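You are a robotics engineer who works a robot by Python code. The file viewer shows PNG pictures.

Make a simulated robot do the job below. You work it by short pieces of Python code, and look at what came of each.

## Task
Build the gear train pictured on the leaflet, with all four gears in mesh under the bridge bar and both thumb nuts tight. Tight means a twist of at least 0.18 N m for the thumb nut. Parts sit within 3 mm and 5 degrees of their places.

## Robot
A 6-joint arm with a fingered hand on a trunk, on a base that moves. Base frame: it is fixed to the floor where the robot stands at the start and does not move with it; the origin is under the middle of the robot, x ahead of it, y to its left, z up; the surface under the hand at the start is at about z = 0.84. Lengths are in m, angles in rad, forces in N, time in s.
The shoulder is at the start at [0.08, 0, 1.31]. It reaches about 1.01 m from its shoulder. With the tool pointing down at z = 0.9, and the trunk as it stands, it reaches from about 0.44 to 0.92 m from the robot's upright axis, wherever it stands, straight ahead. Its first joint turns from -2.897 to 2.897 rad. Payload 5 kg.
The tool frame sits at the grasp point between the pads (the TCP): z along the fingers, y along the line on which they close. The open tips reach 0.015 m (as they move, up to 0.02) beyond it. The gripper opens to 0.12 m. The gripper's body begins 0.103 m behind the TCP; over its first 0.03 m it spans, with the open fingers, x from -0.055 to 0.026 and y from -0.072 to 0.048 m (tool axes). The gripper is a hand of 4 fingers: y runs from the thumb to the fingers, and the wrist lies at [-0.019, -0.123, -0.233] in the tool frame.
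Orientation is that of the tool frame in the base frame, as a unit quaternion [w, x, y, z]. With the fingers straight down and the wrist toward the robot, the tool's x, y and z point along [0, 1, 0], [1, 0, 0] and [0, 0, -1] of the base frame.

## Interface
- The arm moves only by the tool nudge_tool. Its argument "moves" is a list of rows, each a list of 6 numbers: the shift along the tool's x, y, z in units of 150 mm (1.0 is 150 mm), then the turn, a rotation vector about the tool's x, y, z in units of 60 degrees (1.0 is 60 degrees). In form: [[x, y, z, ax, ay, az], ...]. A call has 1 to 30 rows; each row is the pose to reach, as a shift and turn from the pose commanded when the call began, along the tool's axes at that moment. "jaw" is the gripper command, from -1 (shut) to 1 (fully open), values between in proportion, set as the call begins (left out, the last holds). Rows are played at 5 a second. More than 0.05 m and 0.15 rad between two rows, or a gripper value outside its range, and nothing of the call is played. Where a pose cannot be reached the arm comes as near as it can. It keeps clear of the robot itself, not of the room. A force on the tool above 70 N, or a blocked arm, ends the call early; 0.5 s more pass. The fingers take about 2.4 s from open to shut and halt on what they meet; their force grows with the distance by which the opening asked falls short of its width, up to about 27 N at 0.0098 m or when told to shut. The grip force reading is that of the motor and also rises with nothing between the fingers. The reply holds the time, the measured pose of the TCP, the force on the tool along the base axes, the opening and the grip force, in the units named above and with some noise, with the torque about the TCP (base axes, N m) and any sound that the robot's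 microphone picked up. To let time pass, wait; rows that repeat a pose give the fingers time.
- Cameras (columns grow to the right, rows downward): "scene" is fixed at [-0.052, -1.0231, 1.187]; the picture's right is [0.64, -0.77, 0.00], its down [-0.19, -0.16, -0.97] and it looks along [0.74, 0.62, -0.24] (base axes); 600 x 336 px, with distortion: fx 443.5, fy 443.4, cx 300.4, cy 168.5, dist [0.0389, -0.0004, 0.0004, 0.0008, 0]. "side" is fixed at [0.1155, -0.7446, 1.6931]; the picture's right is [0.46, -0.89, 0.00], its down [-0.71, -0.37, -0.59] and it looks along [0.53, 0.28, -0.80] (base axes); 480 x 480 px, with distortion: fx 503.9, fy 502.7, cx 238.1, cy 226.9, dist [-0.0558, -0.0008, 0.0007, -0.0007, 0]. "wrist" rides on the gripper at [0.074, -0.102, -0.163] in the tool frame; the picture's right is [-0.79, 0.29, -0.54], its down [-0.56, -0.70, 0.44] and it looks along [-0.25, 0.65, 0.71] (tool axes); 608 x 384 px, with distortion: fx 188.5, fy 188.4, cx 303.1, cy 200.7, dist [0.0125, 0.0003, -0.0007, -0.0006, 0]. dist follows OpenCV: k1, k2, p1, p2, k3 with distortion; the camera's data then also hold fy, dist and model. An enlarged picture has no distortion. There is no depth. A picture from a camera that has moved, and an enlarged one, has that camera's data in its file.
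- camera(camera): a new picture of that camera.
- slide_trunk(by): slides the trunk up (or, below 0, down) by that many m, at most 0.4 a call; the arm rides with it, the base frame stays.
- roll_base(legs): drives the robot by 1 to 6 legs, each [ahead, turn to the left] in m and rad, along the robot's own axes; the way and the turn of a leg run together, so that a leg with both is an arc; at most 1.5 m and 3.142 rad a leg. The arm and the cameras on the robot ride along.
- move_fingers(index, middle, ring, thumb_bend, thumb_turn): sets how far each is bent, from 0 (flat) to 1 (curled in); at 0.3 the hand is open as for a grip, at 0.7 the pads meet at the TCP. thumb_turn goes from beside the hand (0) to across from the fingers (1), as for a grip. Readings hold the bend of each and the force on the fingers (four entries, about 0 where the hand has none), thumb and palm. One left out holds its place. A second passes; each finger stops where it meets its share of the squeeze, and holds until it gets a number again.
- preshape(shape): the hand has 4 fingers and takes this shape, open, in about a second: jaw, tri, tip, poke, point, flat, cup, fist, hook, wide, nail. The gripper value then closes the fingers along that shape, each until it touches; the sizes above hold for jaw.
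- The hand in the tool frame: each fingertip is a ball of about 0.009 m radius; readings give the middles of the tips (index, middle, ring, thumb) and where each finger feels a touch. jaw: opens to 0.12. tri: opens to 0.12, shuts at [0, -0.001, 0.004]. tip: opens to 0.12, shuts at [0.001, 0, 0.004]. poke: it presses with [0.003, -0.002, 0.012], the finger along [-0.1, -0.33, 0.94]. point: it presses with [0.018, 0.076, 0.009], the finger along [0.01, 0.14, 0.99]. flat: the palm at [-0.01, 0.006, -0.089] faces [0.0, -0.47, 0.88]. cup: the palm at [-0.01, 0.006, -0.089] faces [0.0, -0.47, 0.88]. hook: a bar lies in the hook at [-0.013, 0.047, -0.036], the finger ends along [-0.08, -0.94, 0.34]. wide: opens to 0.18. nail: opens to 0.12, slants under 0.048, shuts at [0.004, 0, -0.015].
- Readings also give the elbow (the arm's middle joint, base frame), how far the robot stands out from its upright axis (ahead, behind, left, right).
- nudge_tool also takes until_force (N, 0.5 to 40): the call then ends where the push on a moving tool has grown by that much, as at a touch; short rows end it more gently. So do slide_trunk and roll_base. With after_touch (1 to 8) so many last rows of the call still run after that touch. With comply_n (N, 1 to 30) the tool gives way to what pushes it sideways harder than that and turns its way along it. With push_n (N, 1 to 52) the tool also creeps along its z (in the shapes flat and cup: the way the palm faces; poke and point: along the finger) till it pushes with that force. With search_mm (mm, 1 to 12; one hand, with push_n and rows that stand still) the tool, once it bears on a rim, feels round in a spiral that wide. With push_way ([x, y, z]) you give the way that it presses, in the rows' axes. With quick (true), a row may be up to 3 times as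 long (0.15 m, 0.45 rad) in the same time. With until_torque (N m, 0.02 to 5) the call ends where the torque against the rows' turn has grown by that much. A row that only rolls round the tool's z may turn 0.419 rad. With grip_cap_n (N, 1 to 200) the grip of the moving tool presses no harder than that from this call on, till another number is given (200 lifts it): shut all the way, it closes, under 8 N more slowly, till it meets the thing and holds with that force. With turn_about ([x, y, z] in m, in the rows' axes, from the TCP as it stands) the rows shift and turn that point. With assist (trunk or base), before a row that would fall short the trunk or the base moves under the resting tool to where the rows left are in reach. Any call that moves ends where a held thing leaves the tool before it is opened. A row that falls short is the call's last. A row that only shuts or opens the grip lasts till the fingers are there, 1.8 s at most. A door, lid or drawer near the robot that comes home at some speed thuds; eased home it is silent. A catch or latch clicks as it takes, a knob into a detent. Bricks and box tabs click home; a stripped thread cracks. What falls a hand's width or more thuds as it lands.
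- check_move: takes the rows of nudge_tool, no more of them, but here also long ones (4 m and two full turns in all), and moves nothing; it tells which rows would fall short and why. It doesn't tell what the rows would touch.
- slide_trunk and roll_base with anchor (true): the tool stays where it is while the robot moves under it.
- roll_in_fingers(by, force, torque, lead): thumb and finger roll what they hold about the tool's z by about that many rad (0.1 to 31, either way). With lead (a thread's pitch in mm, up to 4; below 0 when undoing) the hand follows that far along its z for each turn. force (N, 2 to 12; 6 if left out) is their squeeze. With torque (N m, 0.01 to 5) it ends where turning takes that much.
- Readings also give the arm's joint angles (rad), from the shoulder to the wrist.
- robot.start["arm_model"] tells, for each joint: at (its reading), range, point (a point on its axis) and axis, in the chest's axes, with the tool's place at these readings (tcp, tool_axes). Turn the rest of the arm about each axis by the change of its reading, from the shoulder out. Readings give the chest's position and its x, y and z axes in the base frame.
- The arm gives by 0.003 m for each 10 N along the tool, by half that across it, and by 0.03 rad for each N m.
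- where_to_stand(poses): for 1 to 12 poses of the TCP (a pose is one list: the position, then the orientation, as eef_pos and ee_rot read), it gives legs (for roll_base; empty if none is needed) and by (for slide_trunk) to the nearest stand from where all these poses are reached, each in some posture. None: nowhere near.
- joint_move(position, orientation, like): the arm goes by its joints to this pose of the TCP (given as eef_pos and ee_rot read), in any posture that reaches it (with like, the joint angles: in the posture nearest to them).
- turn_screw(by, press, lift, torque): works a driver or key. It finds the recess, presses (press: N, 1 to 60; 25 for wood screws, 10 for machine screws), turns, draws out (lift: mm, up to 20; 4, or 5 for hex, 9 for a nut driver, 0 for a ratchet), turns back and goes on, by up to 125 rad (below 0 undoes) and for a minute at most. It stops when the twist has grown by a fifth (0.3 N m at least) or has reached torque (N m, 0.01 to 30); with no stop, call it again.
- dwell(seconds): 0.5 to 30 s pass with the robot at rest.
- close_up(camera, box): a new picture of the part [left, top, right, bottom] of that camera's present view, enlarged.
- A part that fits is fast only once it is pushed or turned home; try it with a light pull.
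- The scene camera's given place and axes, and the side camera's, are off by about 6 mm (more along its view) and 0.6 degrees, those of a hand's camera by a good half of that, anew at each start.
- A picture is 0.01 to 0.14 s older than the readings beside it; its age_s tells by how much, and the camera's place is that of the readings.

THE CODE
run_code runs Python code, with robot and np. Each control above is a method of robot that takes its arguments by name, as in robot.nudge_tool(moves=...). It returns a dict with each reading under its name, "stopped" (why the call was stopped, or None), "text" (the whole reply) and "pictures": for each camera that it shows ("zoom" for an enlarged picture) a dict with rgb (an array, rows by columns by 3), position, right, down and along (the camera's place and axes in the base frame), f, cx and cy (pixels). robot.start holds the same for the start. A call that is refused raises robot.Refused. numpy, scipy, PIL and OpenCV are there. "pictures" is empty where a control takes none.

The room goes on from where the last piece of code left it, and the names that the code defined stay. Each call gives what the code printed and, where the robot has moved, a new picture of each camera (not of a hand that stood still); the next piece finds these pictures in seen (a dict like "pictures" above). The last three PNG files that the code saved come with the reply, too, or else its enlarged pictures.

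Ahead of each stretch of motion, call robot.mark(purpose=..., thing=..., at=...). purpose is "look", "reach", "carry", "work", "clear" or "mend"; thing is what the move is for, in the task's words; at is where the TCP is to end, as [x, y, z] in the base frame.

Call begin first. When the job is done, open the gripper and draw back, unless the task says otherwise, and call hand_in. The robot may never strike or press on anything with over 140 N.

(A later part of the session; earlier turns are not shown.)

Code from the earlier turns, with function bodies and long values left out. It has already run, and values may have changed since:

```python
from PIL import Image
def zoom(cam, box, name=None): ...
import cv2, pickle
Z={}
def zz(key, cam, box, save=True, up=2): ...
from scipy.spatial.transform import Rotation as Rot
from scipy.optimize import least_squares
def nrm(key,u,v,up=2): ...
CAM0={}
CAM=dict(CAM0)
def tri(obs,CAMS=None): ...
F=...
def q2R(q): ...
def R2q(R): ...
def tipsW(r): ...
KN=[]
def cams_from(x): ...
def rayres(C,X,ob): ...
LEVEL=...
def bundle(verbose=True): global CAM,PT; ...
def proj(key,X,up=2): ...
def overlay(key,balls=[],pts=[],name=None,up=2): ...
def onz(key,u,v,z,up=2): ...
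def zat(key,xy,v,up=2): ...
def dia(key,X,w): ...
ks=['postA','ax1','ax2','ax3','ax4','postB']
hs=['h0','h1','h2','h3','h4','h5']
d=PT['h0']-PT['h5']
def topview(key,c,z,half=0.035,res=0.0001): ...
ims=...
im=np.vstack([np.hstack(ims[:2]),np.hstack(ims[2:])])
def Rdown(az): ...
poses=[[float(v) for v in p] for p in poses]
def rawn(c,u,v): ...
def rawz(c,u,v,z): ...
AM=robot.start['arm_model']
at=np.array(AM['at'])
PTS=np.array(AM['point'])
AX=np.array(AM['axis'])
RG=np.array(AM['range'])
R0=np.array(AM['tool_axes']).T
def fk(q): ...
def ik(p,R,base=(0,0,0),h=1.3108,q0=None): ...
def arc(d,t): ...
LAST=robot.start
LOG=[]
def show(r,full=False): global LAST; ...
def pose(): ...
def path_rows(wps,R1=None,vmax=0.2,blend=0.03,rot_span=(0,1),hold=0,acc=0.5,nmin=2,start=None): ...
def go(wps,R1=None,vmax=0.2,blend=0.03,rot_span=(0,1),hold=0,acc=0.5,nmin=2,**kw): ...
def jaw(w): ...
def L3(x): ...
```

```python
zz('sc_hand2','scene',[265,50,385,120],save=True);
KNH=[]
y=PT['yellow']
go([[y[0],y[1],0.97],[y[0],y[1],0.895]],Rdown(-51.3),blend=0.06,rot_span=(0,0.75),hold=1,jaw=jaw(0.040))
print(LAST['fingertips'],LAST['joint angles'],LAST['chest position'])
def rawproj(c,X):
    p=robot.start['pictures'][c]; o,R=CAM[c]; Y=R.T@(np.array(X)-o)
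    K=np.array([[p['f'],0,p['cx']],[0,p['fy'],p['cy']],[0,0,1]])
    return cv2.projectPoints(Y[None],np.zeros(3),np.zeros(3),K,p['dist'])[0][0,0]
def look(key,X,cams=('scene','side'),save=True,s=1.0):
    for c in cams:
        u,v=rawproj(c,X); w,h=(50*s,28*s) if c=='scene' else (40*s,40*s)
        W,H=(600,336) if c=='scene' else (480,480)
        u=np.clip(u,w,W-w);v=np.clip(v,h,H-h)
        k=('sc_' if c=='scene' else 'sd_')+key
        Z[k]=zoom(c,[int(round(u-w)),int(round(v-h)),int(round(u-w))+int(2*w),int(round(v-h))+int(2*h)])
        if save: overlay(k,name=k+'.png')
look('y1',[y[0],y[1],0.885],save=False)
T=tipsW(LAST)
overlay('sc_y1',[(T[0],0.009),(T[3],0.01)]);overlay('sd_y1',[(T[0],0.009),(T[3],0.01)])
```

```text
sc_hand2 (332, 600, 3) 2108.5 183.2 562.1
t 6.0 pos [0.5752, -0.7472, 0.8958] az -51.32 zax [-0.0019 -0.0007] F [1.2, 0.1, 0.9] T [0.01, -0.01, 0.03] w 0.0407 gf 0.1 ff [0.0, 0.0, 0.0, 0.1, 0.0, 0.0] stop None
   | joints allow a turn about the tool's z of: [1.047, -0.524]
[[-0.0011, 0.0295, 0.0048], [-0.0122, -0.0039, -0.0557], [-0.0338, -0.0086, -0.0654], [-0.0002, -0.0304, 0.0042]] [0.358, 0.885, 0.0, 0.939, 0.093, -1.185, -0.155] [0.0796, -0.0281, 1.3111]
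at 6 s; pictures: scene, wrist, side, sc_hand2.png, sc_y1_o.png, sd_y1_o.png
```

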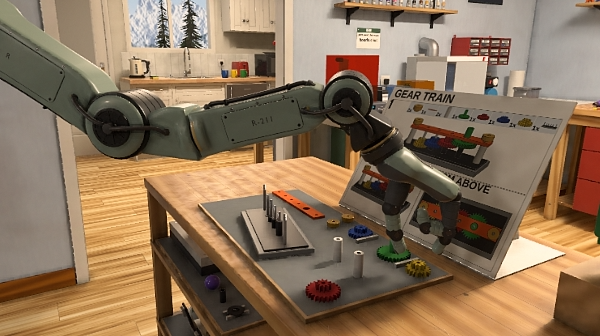

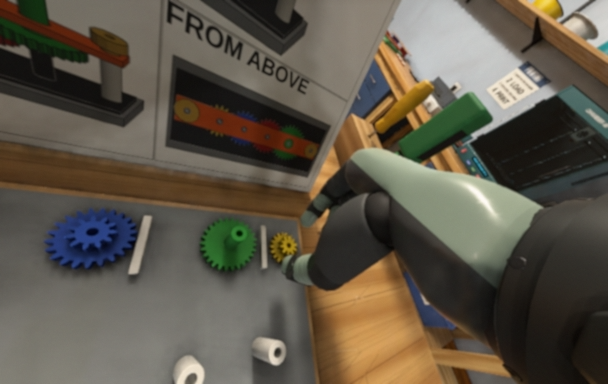

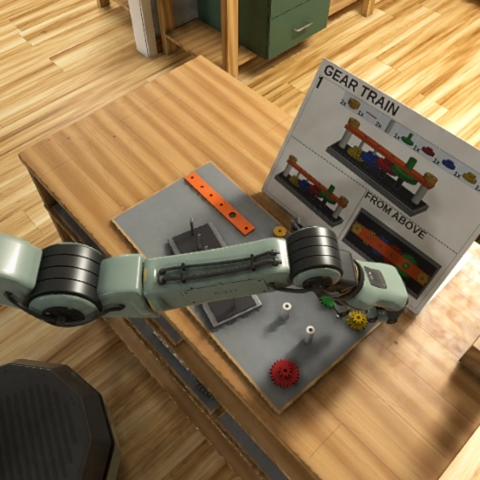

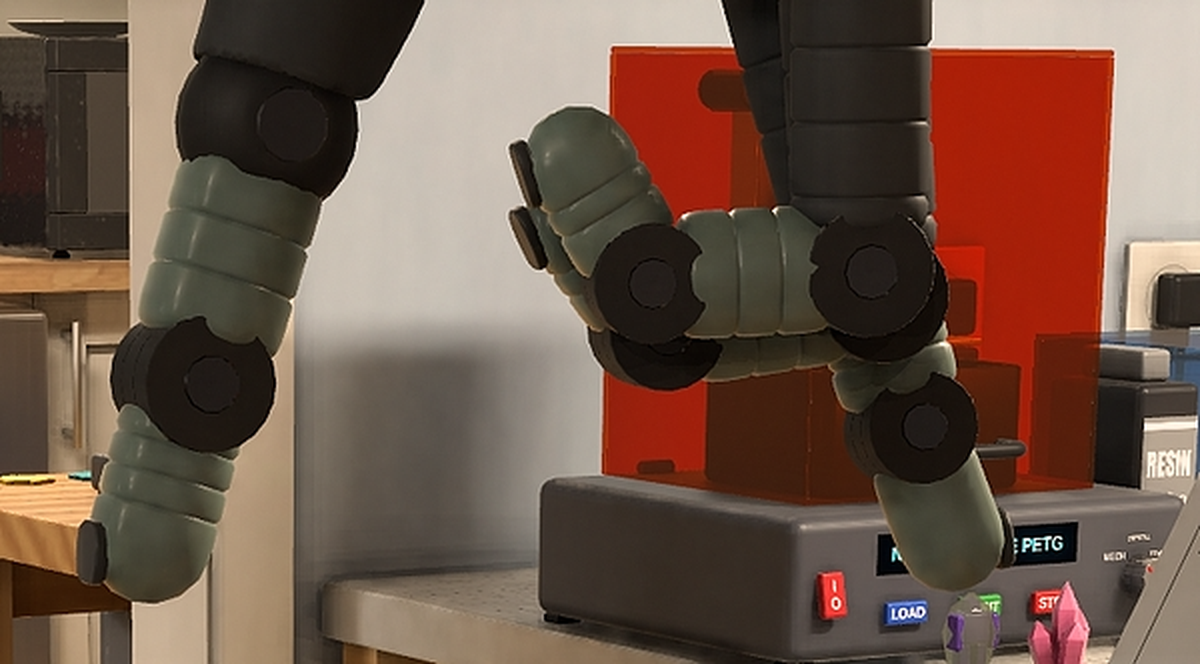

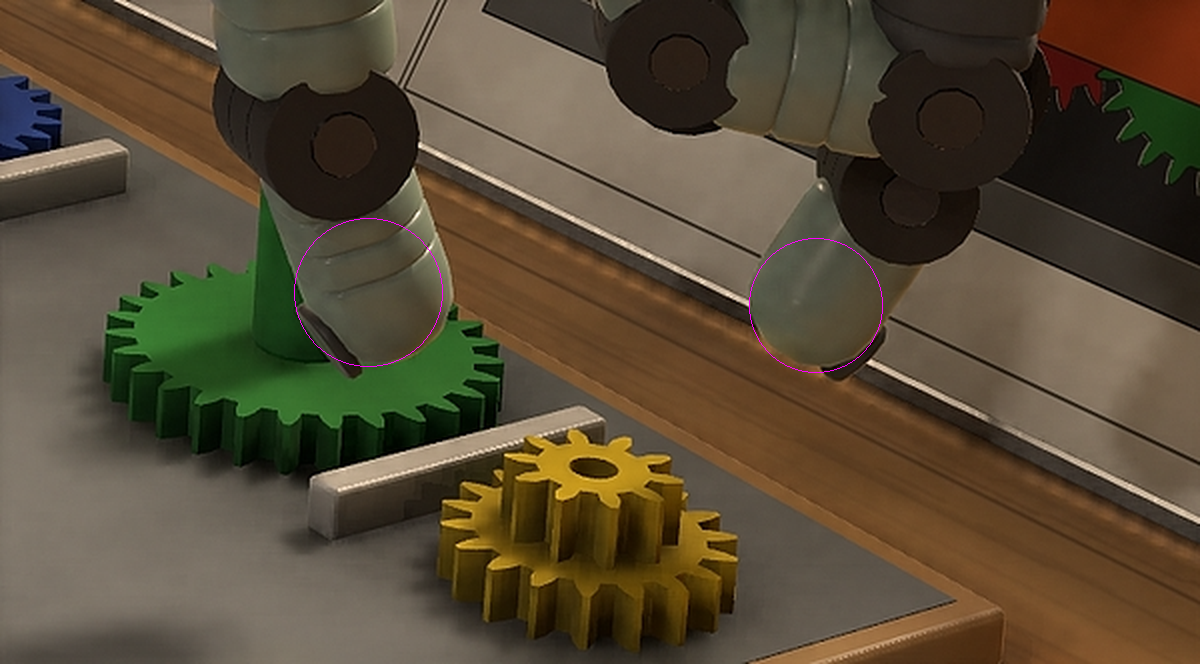

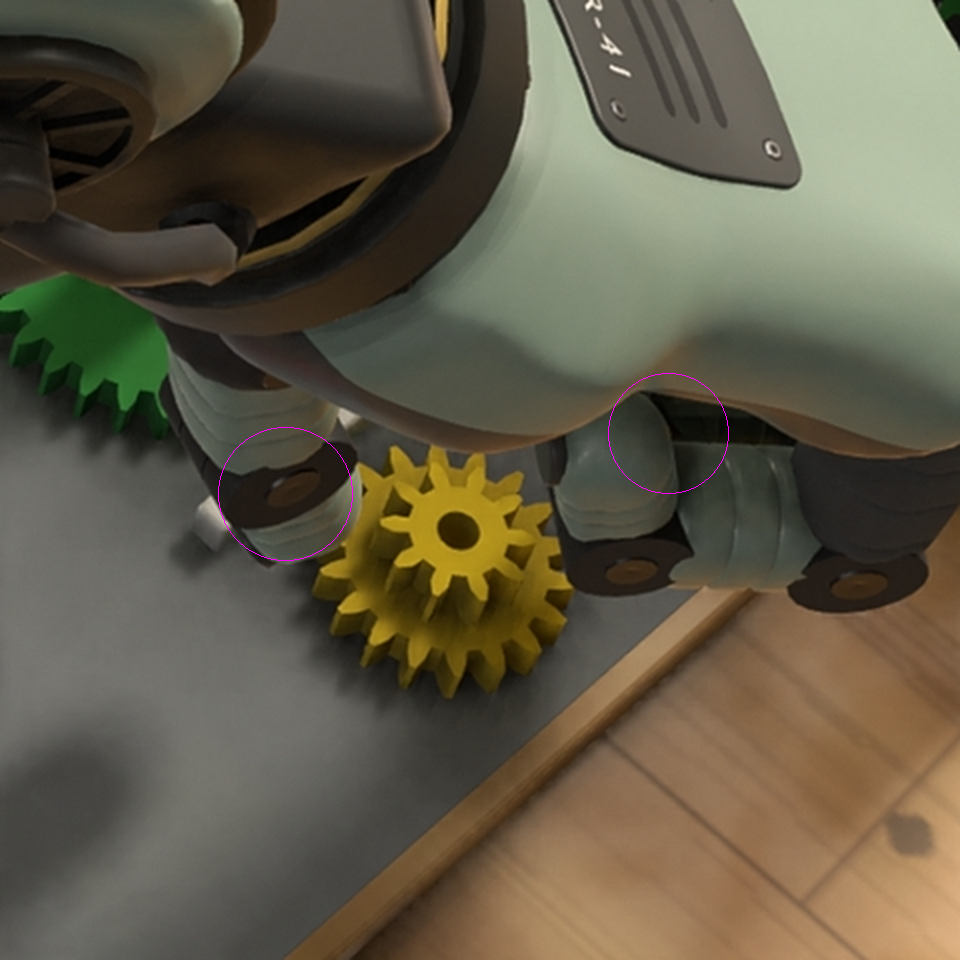

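```python
p,R=pose()
for nm,a,b in [('ringDIP',(680,62),(631,570)),('ringPIP',(950,120),(858,585)),('thumbIP',(344,145),(293,487))]:
    X,e=tri([nrm('sc_y1',*a),nrm('sd_y1',*b)]); print(nm,R.T@(X-p),e)
zz('wr_y1','wrist',[235,200,337,264+0]);
zz('wr_y2','wrist',[160,320,300,384]);
zz('wr_y3','wrist',[40,200,160,275]);
print({k:(v if k!='rgb' else v.shape) for k,v in Z['wr_y1'].items()})
w=Z['wr_y1']; print(R.T@(w['position']-p), R.T@np.array([w['right'],w['down'],w['along']]).T)
```

```text
ringDIP [-0.0431 -0.0033 -0.0465] 7.1252476333934784e-06
ringPIP [-0.0493  0.0288 -0.0418] 3.619074566561391e-05
thumbIP [-0.0109 -0.0373 -0.0214] 1.8178965051258444e-05
wr_y1 (384, 608, 3) 1125.1 405.4 5.2
wr_y2 (384, 608, 3) 828.9 620.9 -466.9
wr_y3 (384, 608, 3) 973.2 1331.0 3.3
{'position': array([ 0.5677, -0.6219,  1.0592]), 'right': array([-0.4347, -0.7182,  0.5434]), 'down': array([-0.8756,  0.196 , -0.4415]), 'along': array([ 0.2106, -0.6677, -0.7141]), 'f': 1125.1, 'cx': 405.4, 'cy': 5.2, 'age_s': 0.078, 'rgb': (384, 608, 3)}
[ 0.0722 -0.1026 -0.1635] [[-0.7892 -0.5602 -0.2516]
 [ 0.2886 -0.7     0.6533]
 [-0.5421  0.443   0.7141]]
at 6 s; pictures: wr_y1.png, wr_y2.png, wr_y3.png
```

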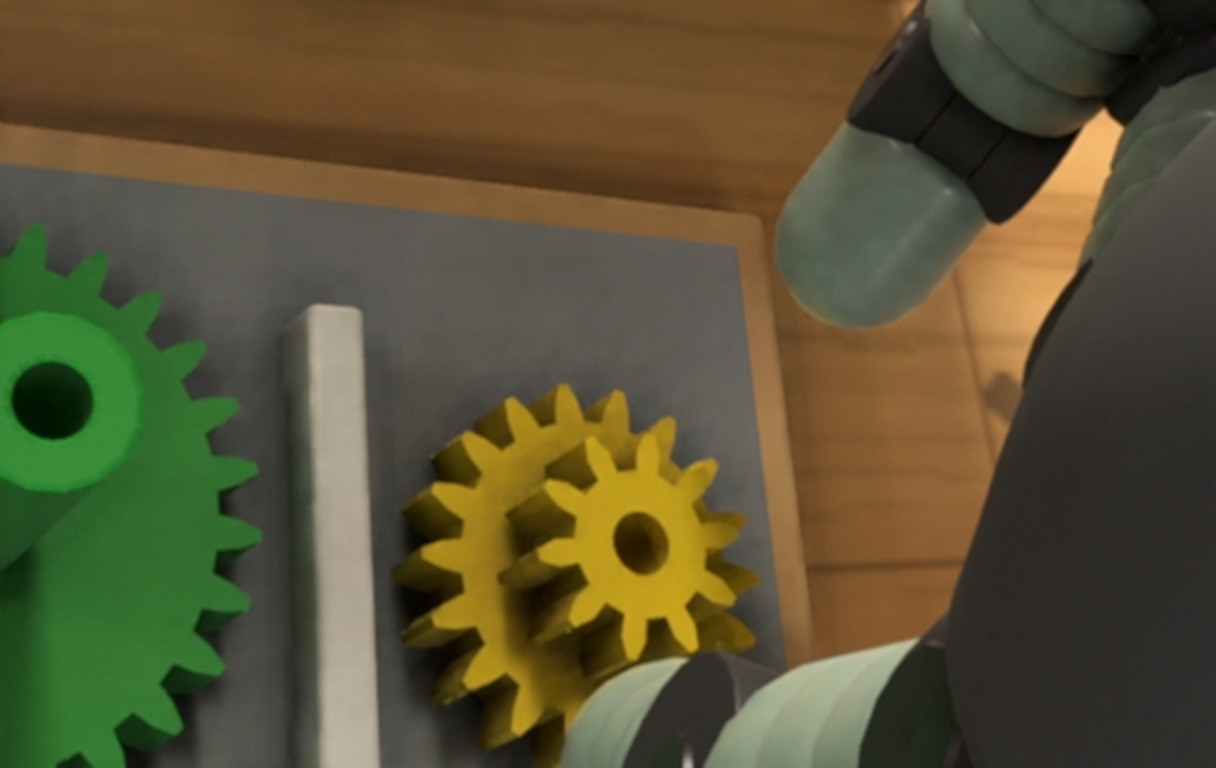

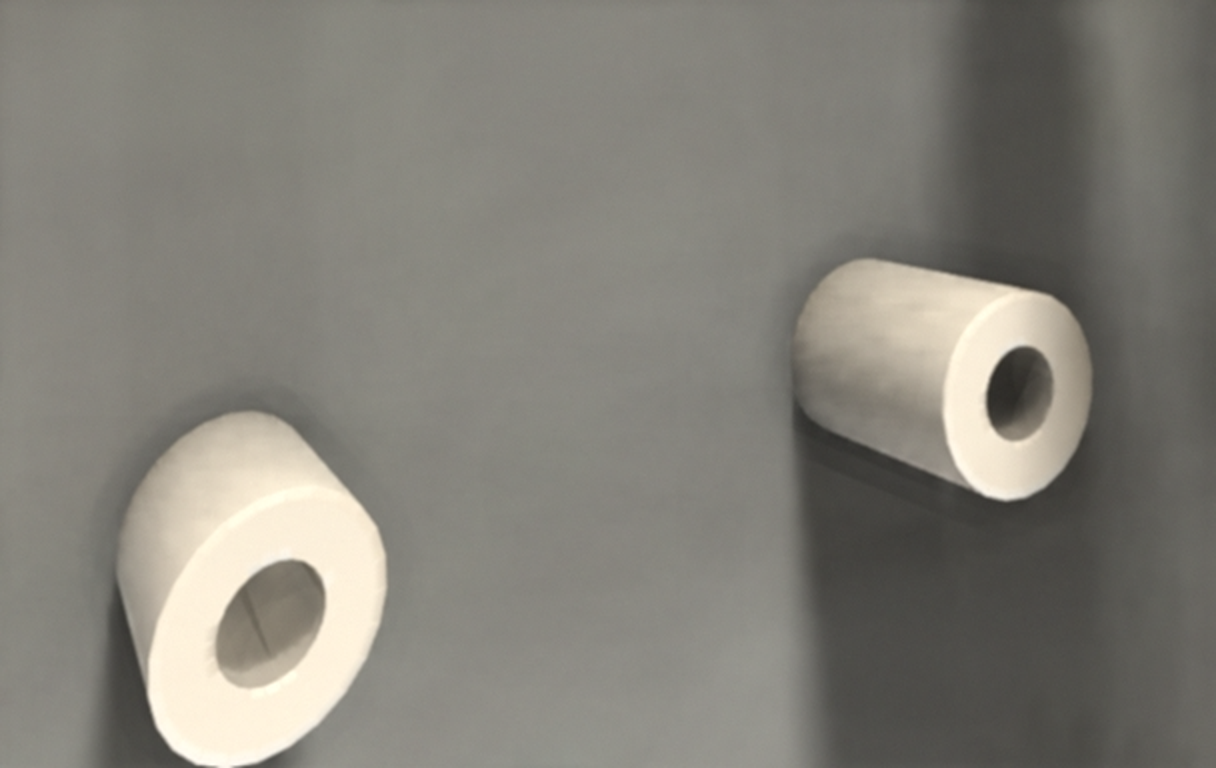

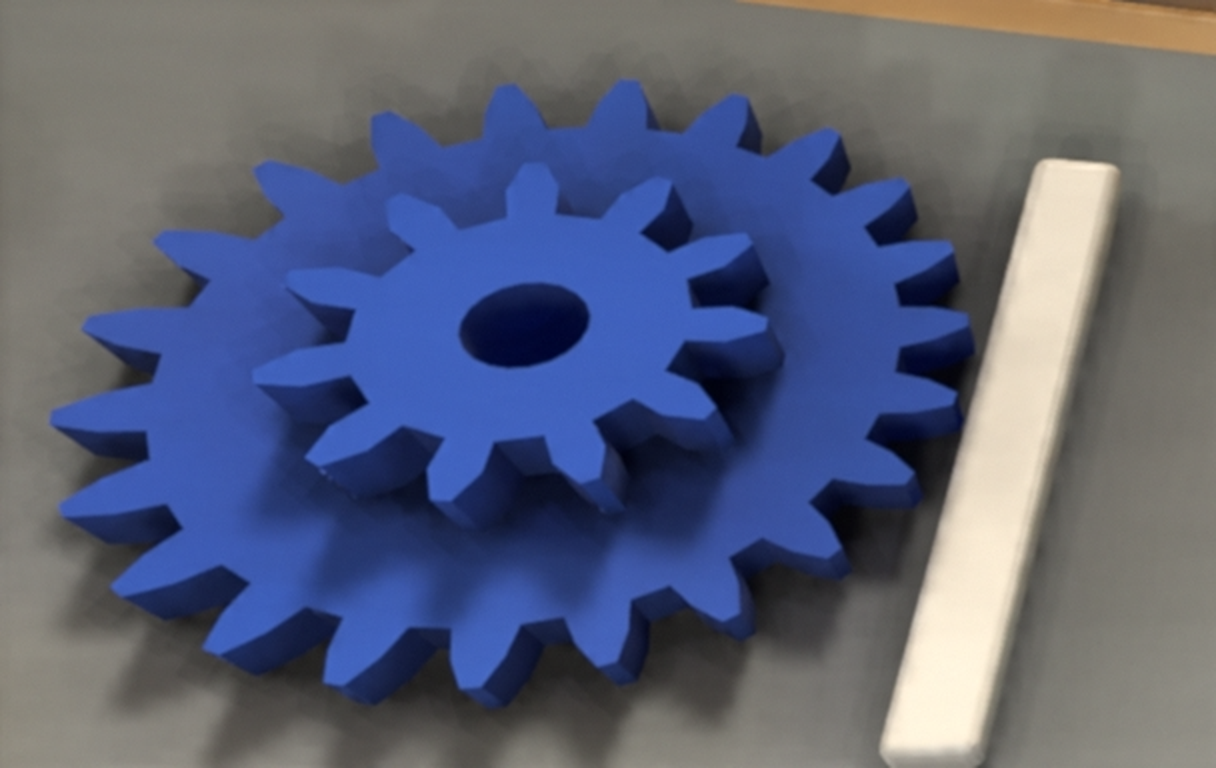

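```python
WP={}
def nrm(key,u,v,up=2):
    p=Z[key]
    if key.startswith('sc_'): cam='scene'
    elif key.startswith('sd_'): cam='side'
    else:
        cam=key
        if key not in WP:
            R=np.array([p['right'],p['down'],p['along']]).T; U,S,Vt=np.linalg.svd(R); WP[key]=(np.array(p['position']),U@Vt)
            CAM[key]=wcorr(key,XW)
    return (cam, np.array([((u+0.5)/up-0.5-p['cx'])/p['f'], ((v+0.5)/up-0.5-p['cy'])/p['f']]))
XW=np.zeros(6)
def wcorr(key,x):
    o,R=WP[key]; return (o+R@x[:3],R@Rot.from_rotvec(x[3:6]).as_matrix())
def cams_from(x):
    out={}
    for i,c in enumerate(['scene','side']):
        o,R=CAM0[c]; out[c]=(o+R@x[6*i:6*i+3], R@Rot.from_rotvec(x[6*i+3:6*i+6]).as_matrix())
    for k in WP: out[k]=wcorr(k,x[12:18])
    return out
XS=np.zeros(18)
def bundle(verbose=True):
    global CAM,PT,XW,XS
    keys=list(F)
    def res(x):
        C=cams_from(x); r=[]
        for i in range(2):
            r+=list(x[6*i:6*i+3]/np.array([.004,.004,.007])); r+=list(x[6*i+3:6*i+6]/0.007)
        r+=list(x[12:15]/0.003)+list(x[15:18]/0.005)
        P={k:tri(F[k],C)[0] for k in keys}
        for k in keys:
            for ob in F[k]: r+=list(rayres(C,P[k],ob)/0.00025)
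        for g in LEVEL:
            z=np.array([P[k][2] for k in g]); r+=list((z-z.mean())/0.0003)
        for X,o,s in KN:
            for ob in o: r+=list(rayres(C,X,ob)/s)
        return np.array(r)
    s=least_squares(res,XS,x_scale=0.005)
    XS=s.x;XW=s.x[12:18]
    CAM=cams_from(s.x); PT={k:tri(F[k])[0] for k in keys}
    if verbose:
        print(s.x,s.cost)
        for k in keys:
            if k[0] not in 'bp' or k in('blue','postA','postB'): print(k,PT[k],round(tri(F[k])[1]*1000,2))
        for X,o,sg in KN: print([np.round(rayres(CAM,X,ob)*1000,1) for ob in o])
    return s
F['yellow'].append(nrm('wr_y1',641,543));F['green'].append(nrm('wr_y1',52,400))
F['sp1'].append(nrm('wr_y2',271,623));F['sp2'].append(nrm('wr_y2',1020,393));F['blue'].append(nrm('wr_y3',525,325))
T=tipsW(LAST)
KN.append((T[0],[nrm('sc_y1',817,303),nrm('wr_y1',861,243)],0.0004))
KN.append((T[3],[nrm('sc_y1',375,292)],0.0008))
s=bundle()
overlay('wr_y1',[(T[0],0.009),(T[3],0.01)],[PT['yellow'],PT['green']])
```

```text
[-0.0027 -0.0013  0.0021 -0.0027  0.0073 -0.0052 -0.0002 -0.     -0.0063 -0.0006 -0.0026 -0.0022  0.0003 -0.0008 -0.0037 -0.001  -0.0027 -0.0004] 9.458941989361143
postA [ 0.5958 -0.3863  0.9229] 0.05
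ax1 [ 0.5749 -0.416   0.9107] 0.05
ax2 [ 0.5568 -0.4421  0.9103] 0.09
ax3 [ 0.5368 -0.4709  0.9104] 0.04
ax4 [ 0.5155 -0.5013  0.9103] 0.05
postB [ 0.4896 -0.5383  0.923 ] 0.02
h0 [ 0.7367 -0.2996  0.8549] 0.0
h1 [ 0.7232 -0.3331  0.855 ] 0.01
h2 [ 0.7114 -0.3628  0.8549] 0.05
h3 [ 0.6984 -0.3954  0.8549] 0.05
h4 [ 0.6845 -0.4298  0.855 ] 0.06
h5 [ 0.668  -0.4717  0.8549] 0.01
nut1 [ 0.6443 -0.5329  0.862 ] 0.05
nut2 [ 0.6884 -0.5378  0.862 ] 0.01
blue [ 0.6448 -0.5974  0.8661] 0.07
green [ 0.6045 -0.6897  0.8868] 0.09
yellow [ 0.5758 -0.7485  0.866 ] 0.04
red [ 0.4235 -0.672   0.8661] 0.09
sp1 [ 0.5246 -0.6269  0.889 ] 0.03
sp2 [ 0.5018 -0.6825  0.8889] 0.08
[array([0.8, 0.8]), array([-0.4, -0.2])]
[array([-0.9,  0.2]), array([-0.3, -0. ])]
[array([ 0.3, -0.4]), array([0.9, 0.4])]
[array([-0.6, -0.4]), array([ 0. , -0.8])]
[array([ 0.1, -0. ]), array([-0. ,  0.1])]
[array([-0.5, -0.3])]
at 6 s; pictures: wr_y1_o.png
```

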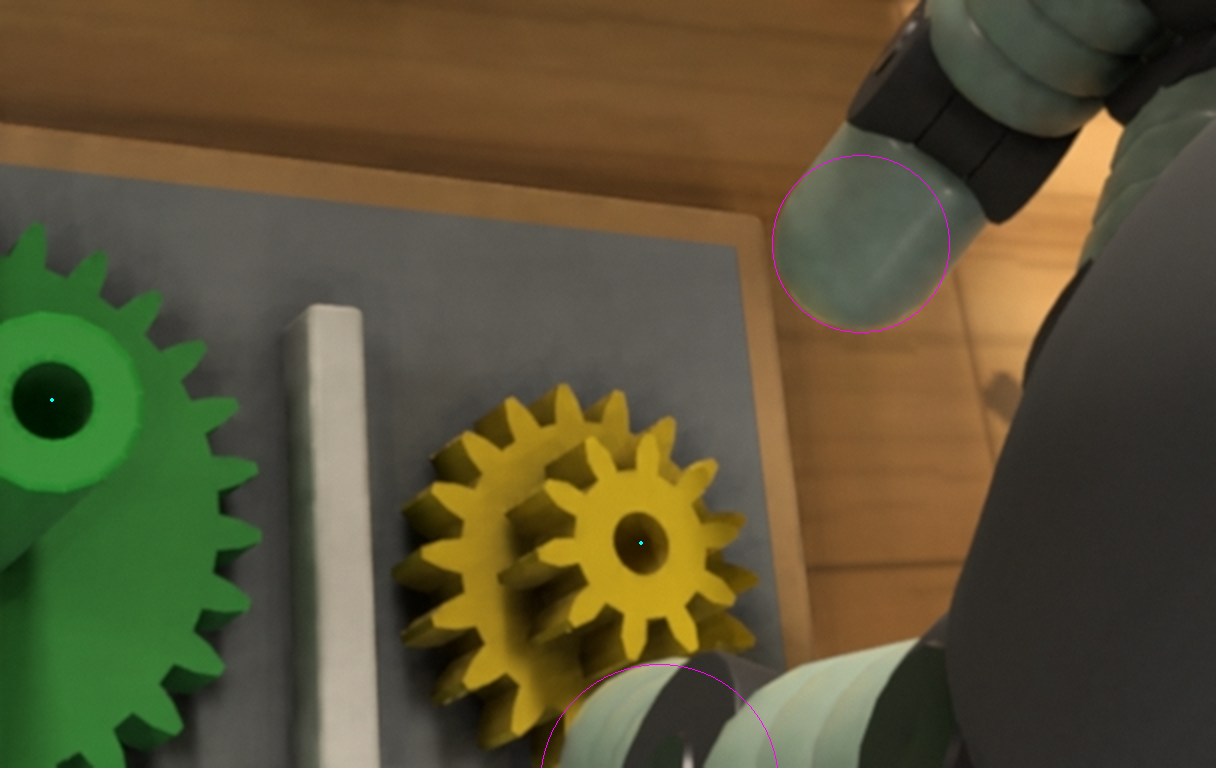

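```python
def over(X,z,R,off=(-0.0006,0.0)):
    o=R@np.array([off[0],off[1],0]); return np.array([X[0]-o[0],X[1]-o[1],z])
R=Rdown(-51.3)
go([over(PT['yellow'],0.8714,R)],R,vmax=0.06,acc=0.2,hold=1)
def grip(cap,n=1,**kw): return show(robot.nudge_tool(moves=[[0]*6]*n,jaw=-1,grip_cap_n=cap,**kw))
grip(10)
print(LAST['fingertips'])
def wlook(key,box=(235,215,337,279),save=True):
    k='wr_'+key; WP.pop(k,None); Z[k]=zoom('wrist',list(box)); nrm(k,0,0)
    if save: overlay(k,name=k+'.png')
look('y2',[y[0],y[1],0.875],cams=['scene']); wlook('y2')
```

```text
t 7.1 pos [0.5759, -0.7504, 0.8711] az -51.32 zax [-0.0031 -0.0032] F [-1.0, 1.2, -0.7] T [-0.01, 0.01, 0.0] w 0.0407 gf 0.0 ff [0.1, 0.1, 0.0, 0.1, 0.0, 0.0] stop None
   | joints allow a turn about the tool's z of: [1.047, -0.524]
t 9.0 pos [0.5758, -0.7511, 0.8711] az -51.35 zax [-0.0031 -0.0032] F [-1.0, 0.0, 0.8] T [-0.04, 0.0, -0.02] w 0.0198 gf 10.2 ff [8.8, 0.1, 0.1, 0.0, 7.3, 0.1] stop None
   | mean force: [-0.1, -0.05, 0.53]
   | touch: [[0.0017, 0.0151, 0.0084], -, -, [0.0002, -0.0111, 0.0057]]
   | joints allow a turn about the tool's z of: [1.047, -0.524]
[[0.0023, 0.0192, 0.0034], [-0.011, -0.0031, -0.0632], [-0.0327, -0.0092, -0.072], [-0.0001, -0.0158, 0.0029]]
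at 9 s; pictures: scene, wrist, side, sc_y2.png, wr_y2.png
```

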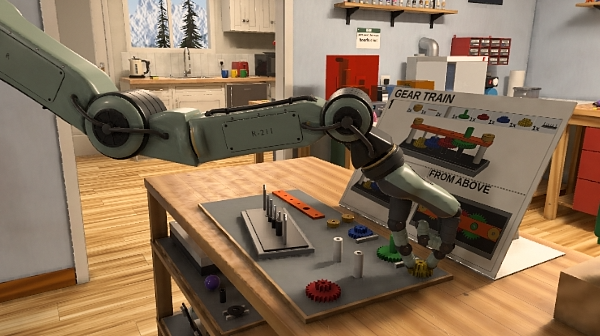

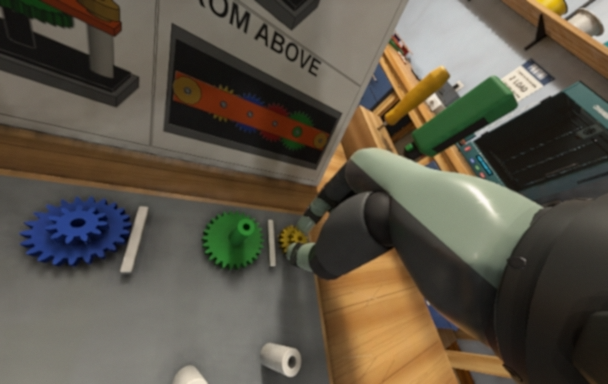

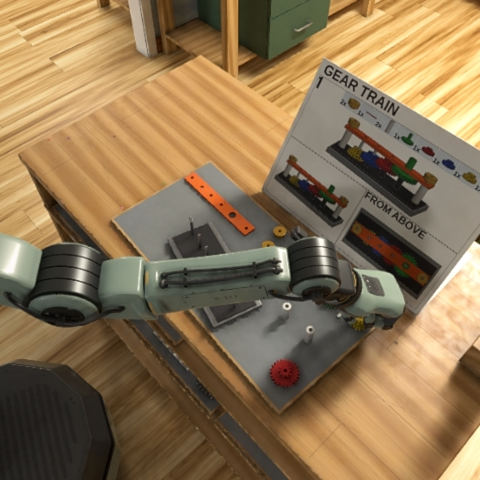

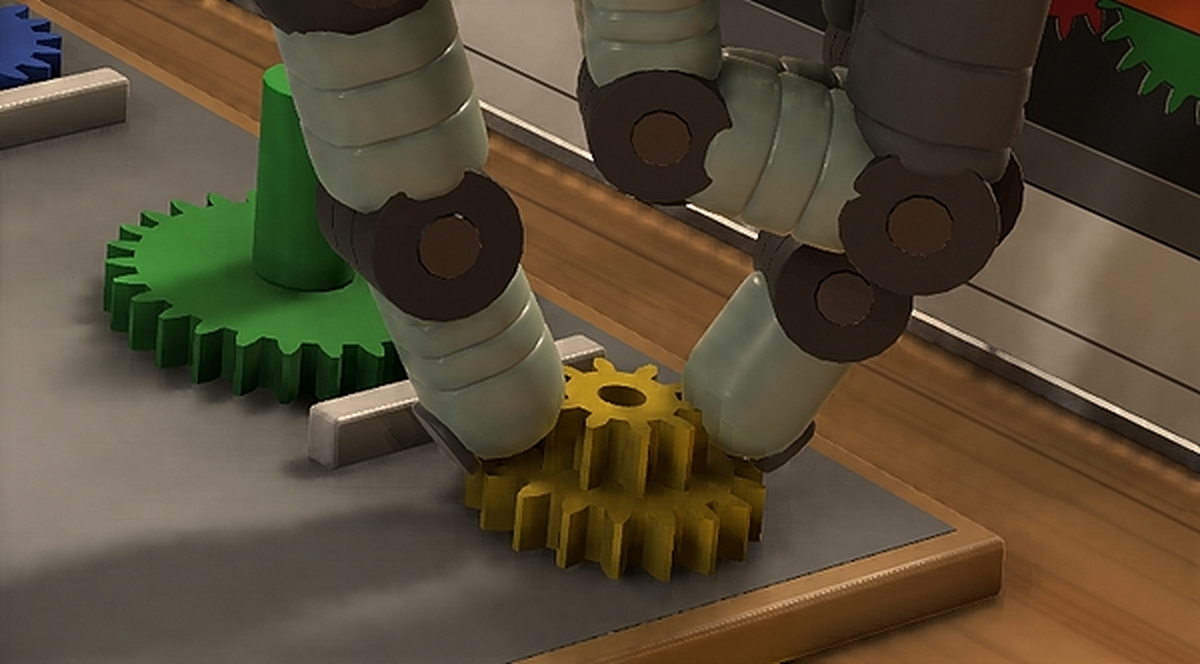

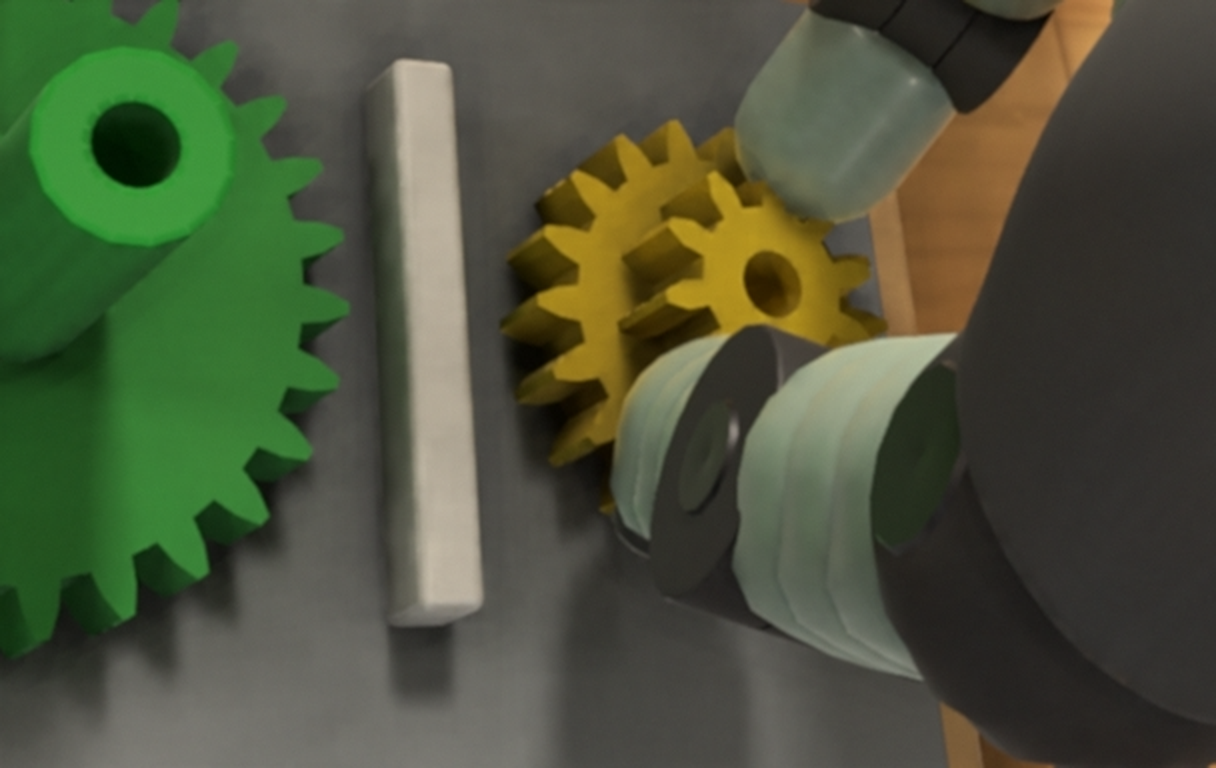

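```python
GE={'yellow':dict(nw=18,np=10),'blue':dict(nw=22,np=11),'red':dict(nw=24,np=10),'green':dict(nw=27,np=0)}
def gframe(x): return np.array(x[:3]),Rot.from_rotvec([x[3],x[4],0]).as_matrix()
def hit(key,u,v,c,R,h):
    cam,n=nrm(key,u,v); o,Rc=CAM[cam]; d=Rc@np.array([n[0],n[1],1]); ol=R.T@(o-c); dl=R.T@d
    return ol+dl*(h-ol[2])/dl[2], abs(dl[2])/np.linalg.norm(dl)
def fitround(picks,c0,verbose=True,tilt_sig=1.0):
    # picks: (key,u,v,r,h): point on circle radius r at height h over the part's bottom centre
    def res(x):
        c,R=gframe(x); r=[]
        for key,u,v,rad,h in picks:
            P,w=hit(key,u,v,c,R,h)
            cam,n=nrm(key,u,v); o,Rc=CAM[cam]; d=R.T@Rc@np.array([n[0],n[1],1]); d/=np.linalg.norm(d)
            if rad==0:
                e=np.array([P[0],P[1],0]); r+=list((e-d*(e@d))*1000*2)
            else:
                q=np.hypot(P[0],P[1]); tng=np.array([-P[1],P[0],0])/q; nn=np.cross(tng,d); nn/=np.linalg.norm(nn)
                r.append((q-rad)*abs(nn@np.array([P[0],P[1],0])/q)*1000)
        r+=[x[3]*0.15/tilt_sig,x[4]*0.15/tilt_sig]
        return np.array(r)
    s=least_squares(res,np.r_[c0,0,0],x_scale=[.001]*3+[.02]*2)
    c,R=gframe(s.x)
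    if verbose:
        p,Rt=pose()
        print('bottom centre',c,'axis',R[:,2],'tilt deg %.2f'%np.degrees(np.arccos(R[2,2])),'rms %.2f'%np.sqrt(np.mean(s.fun**2)))
        print(' in tool',Rt.T@(c-p),Rt.T@R[:,2])
    return c,R
def phase(picks,c,R,rad,n):
    a=[np.arctan2(*hit(k,u,v,c,R,h)[0][[1,0]]) for k,u,v,r,h in picks if abs(r-rad)<1e-6]
    z=np.mean(np.exp(1j*n*np.array(a))); return np.degrees(np.angle(z))/n,abs(z)
def PK(key,r,h,pts): return [(key,u,v,r,h) for u,v in pts]
pk=PK('wr_y2',0,.017,[(772,283)])+PK('sc_y2',0,.017,[(622,396)])+PK('wr_y2',.012,.017,[(714,172),(669,222),(667,294),(868,266)])\
 +PK('wr_y2',.02,.008,[(674,121),(621,137),(575,173),(545,230),(536,299),(550,368)])+PK('wr_y2',.02,0,[(535,207),(507,259),(501,329),(518,402),(551,463)])+PK('sc_y2',.02,0,[(665,581),(612,577),(559,567),(514,549),(712,572)])
c,Rg=fitround(pk,PT['yellow']-[0,0,.017]); print(phase(pk,c,Rg,.012,10),phase(pk,c,Rg,.02,18))
print(onz('wr_y2',135,144,PT['green'][2])-PT['green'])
```

```text
bottom centre [ 0.5784 -0.7514  0.849 ] axis [ 0.0121 -0.0018  0.9999] tilt deg 0.70 rms 0.16
 in tool [0.0019 0.0018 0.0221] [ 0.0038  0.0095 -0.9999]
(np.float64(3.7234952576026763), np.float64(0.915941554976683)) (np.float64(5.789235547248179), np.float64(0.9534005496386323))
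[0.0006 0.0003 0.    ]
at 9 s; pictures: none, as the robot has not moved
```

```python
p,Rt=pose(); OFF=Rt.T@(c-p)
R=Rdown(-37)
tgt=over(PT['ax1'],0.9105+0.004+OFF[2],R,OFF[:2])
robot.mark(purpose='carry',thing='yellow gear',at=L3(over(PT['ax1'],0.8653+OFF[2],R,OFF[:2])))
go([[p[0],p[1],0.965],[tgt[0],tgt[1],0.965],tgt],R,blend=[0.05,0.025],rot_span=(0.15,0.85),hold=2,acc=0.3)
print(tgt,LAST['fingertips'])
look('y3',PT['ax1']+[0,0,.005]); wlook('y3')
```

```text
t 10.2 pos [0.5765, -0.7507, 0.9004] az -51.21 zax [-0.0019 -0.0007] F [-1.0, -0.8, 0.1] T [0.03, 0.01, 0.0] w 0.0066 gf 0.1 ff [0.0, 0.0, 0.0, 0.0, 0.0, 0.1] stop stopped in row 4: the held thing left the tool; the commanded pose is now the measured one
   | joints allow a turn about the tool's z of: [1.047, -0.524]
   | stopped in row 4: the held thing left the tool; the commanded pose is now the measured one
[ 0.5723 -0.4165  0.9366] [[0.0019, 0.0134, 0.0052], [-0.0115, -0.0037, -0.0554], [-0.033, -0.0076, -0.0653], [0.0004, -0.0104, 0.0033]]
at 10 s; pictures: scene, wrist, side, sc_y3.png, sd_y3.png, wr_y3.png
```

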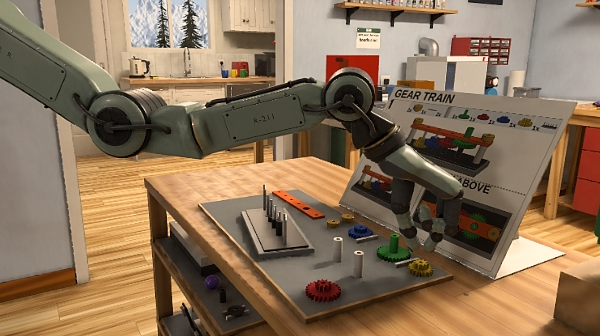

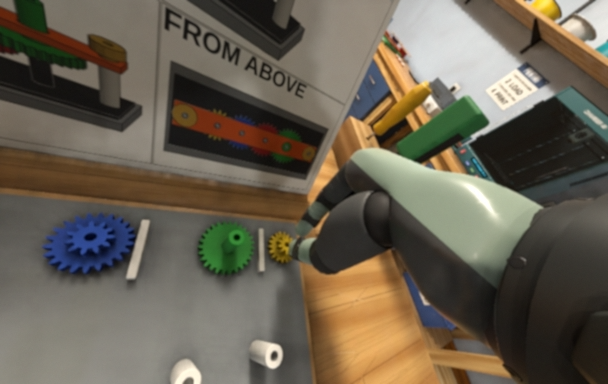

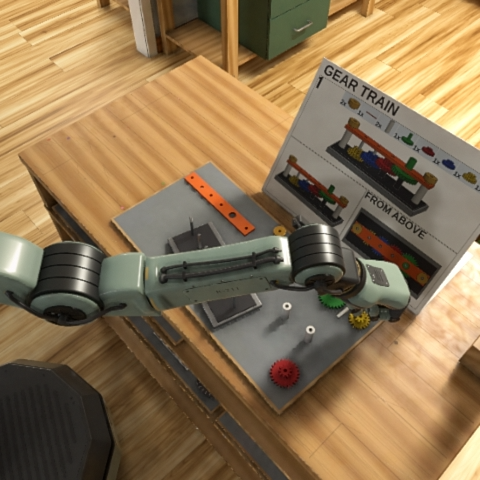

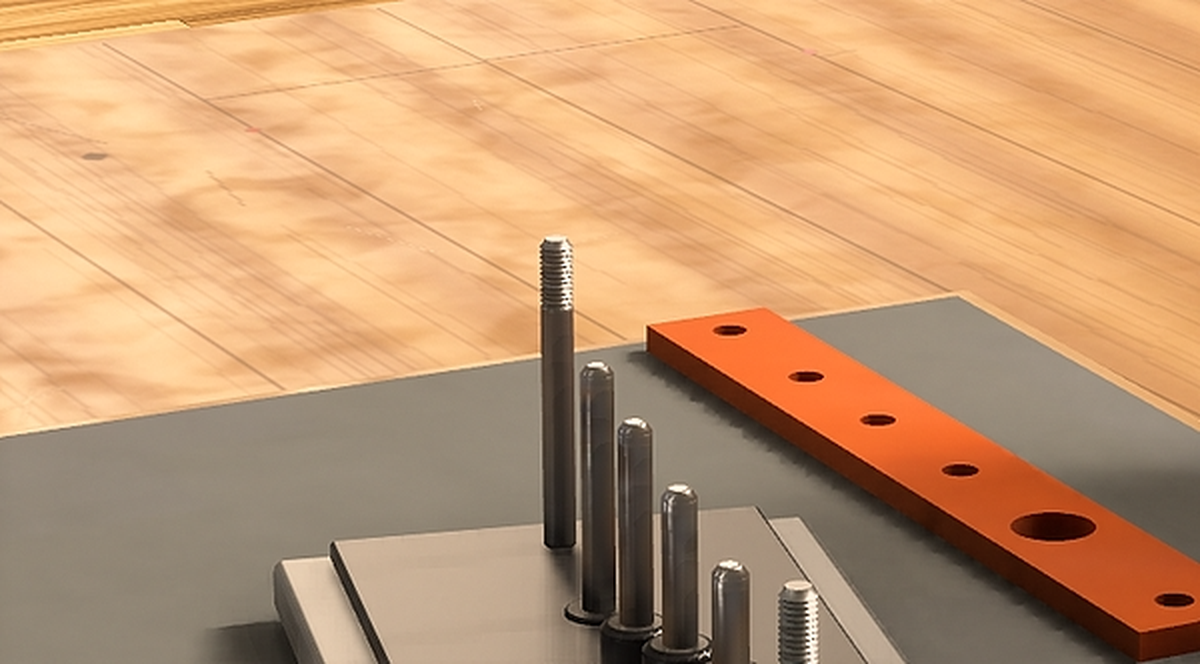

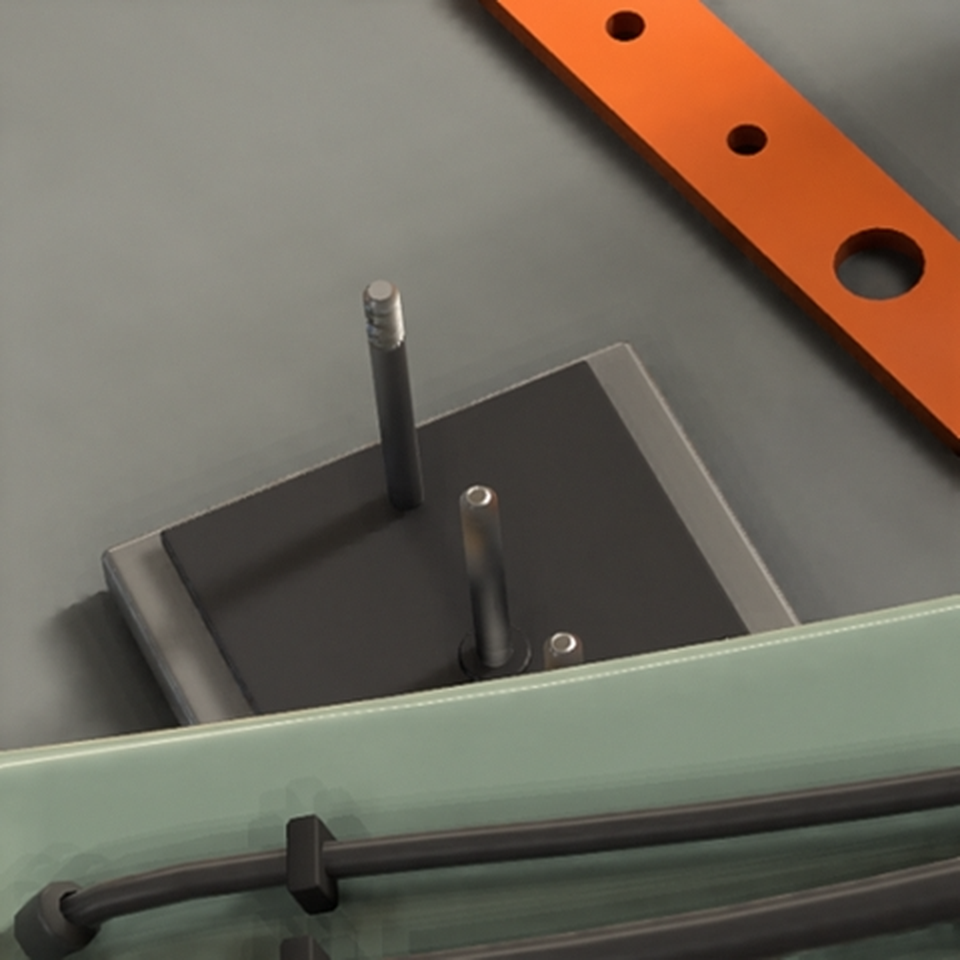

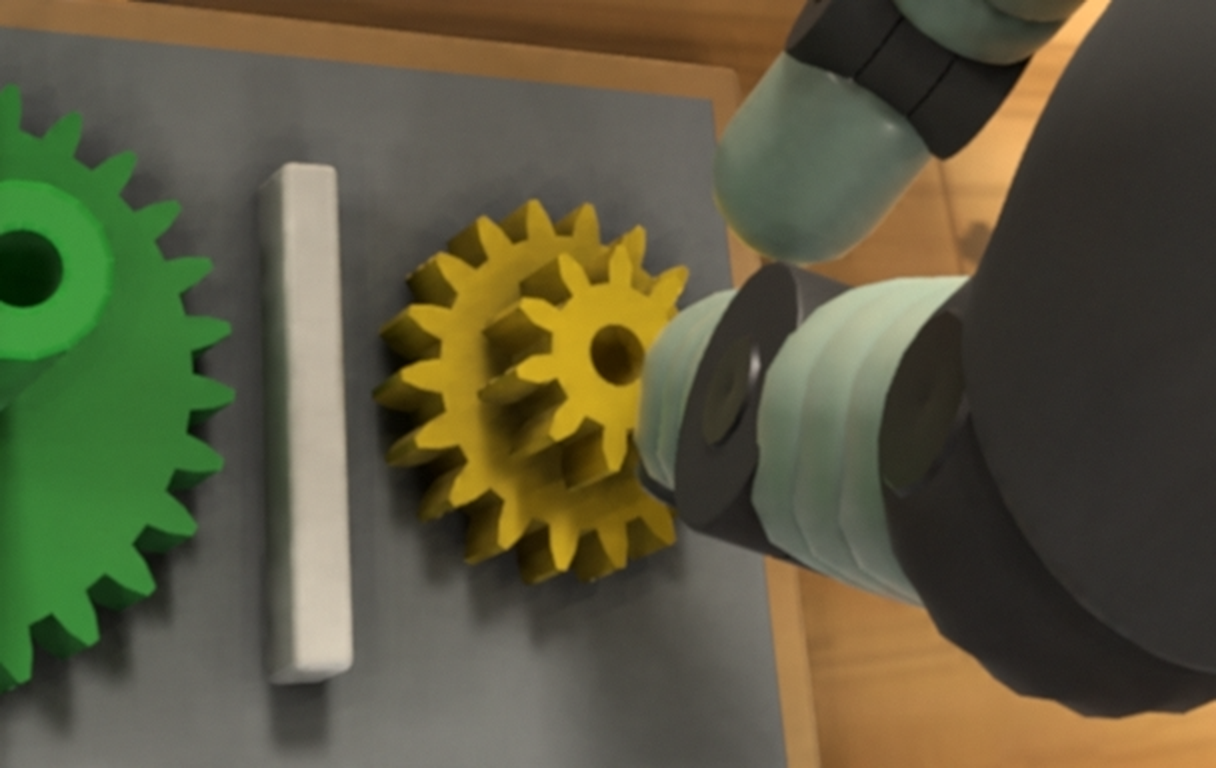

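```python
robot.mark(purpose='mend',thing='yellow gear',at=L3([0.578,-0.751,0.86]))
show(robot.preshape(shape='nail'))
print(LAST['fingertips'])
p,Rt=pose()
go([[0.5775,-0.7510,0.885]],Rdown(-51.3),vmax=0.02,acc=0.1,nmin=8,jaw=jaw(0.036))
print(LAST['fingertips'],LAST['bend'])
look('y4',[0.578,-0.751,0.88],save=False); wlook('y4',save=False)
T=tipsW(LAST)
for k in ['sc_y4','sd_y4','wr_y4']: overlay(k,[(T[0],0.0087),(T[3],0.0099)])
```

```text
t 11.2 pos [0.5754, -0.7494, 0.8995] az -51.21 zax [-0.0038 -0.0013] F [0.5, 0.0, 0.3] T [0.0, -0.01, 0.03] w 0.1108 gf 0.0 ff [0.0, 0.1, 0.0, 0.0, 0.0, 0.0] stop None
[[-0.0001, 0.0641, 0.0036], [-0.0115, -0.0037, -0.0554], [-0.033, -0.0076, -0.0653], [-0.0001, -0.0671, 0.003]]
t 13.8 pos [0.5762, -0.7507, 0.8852] az -51.21 zax [-0.0012 -0.0026] F [0.3, 0.2, 0.4] T [-0.02, 0.01, 0.01] w 0.0362 gf 0.0 ff [0.0, 0.0, 0.1, 0.1, 0.0, 0.1] stop None
   | joints allow a turn about the tool's z of: [1.047, -0.524]
[[0.0042, 0.0253, -0.0144], [-0.0117, -0.0034, -0.057], [-0.0331, -0.0079, -0.066], [0.0033, -0.0292, -0.0167]] [0.71, 0.93, 0.95, 0.48, 1.0]
at 14 s; pictures: scene, wrist, side, sc_y4_o.png, sd_y4_o.png, wr_y4_o.png
```

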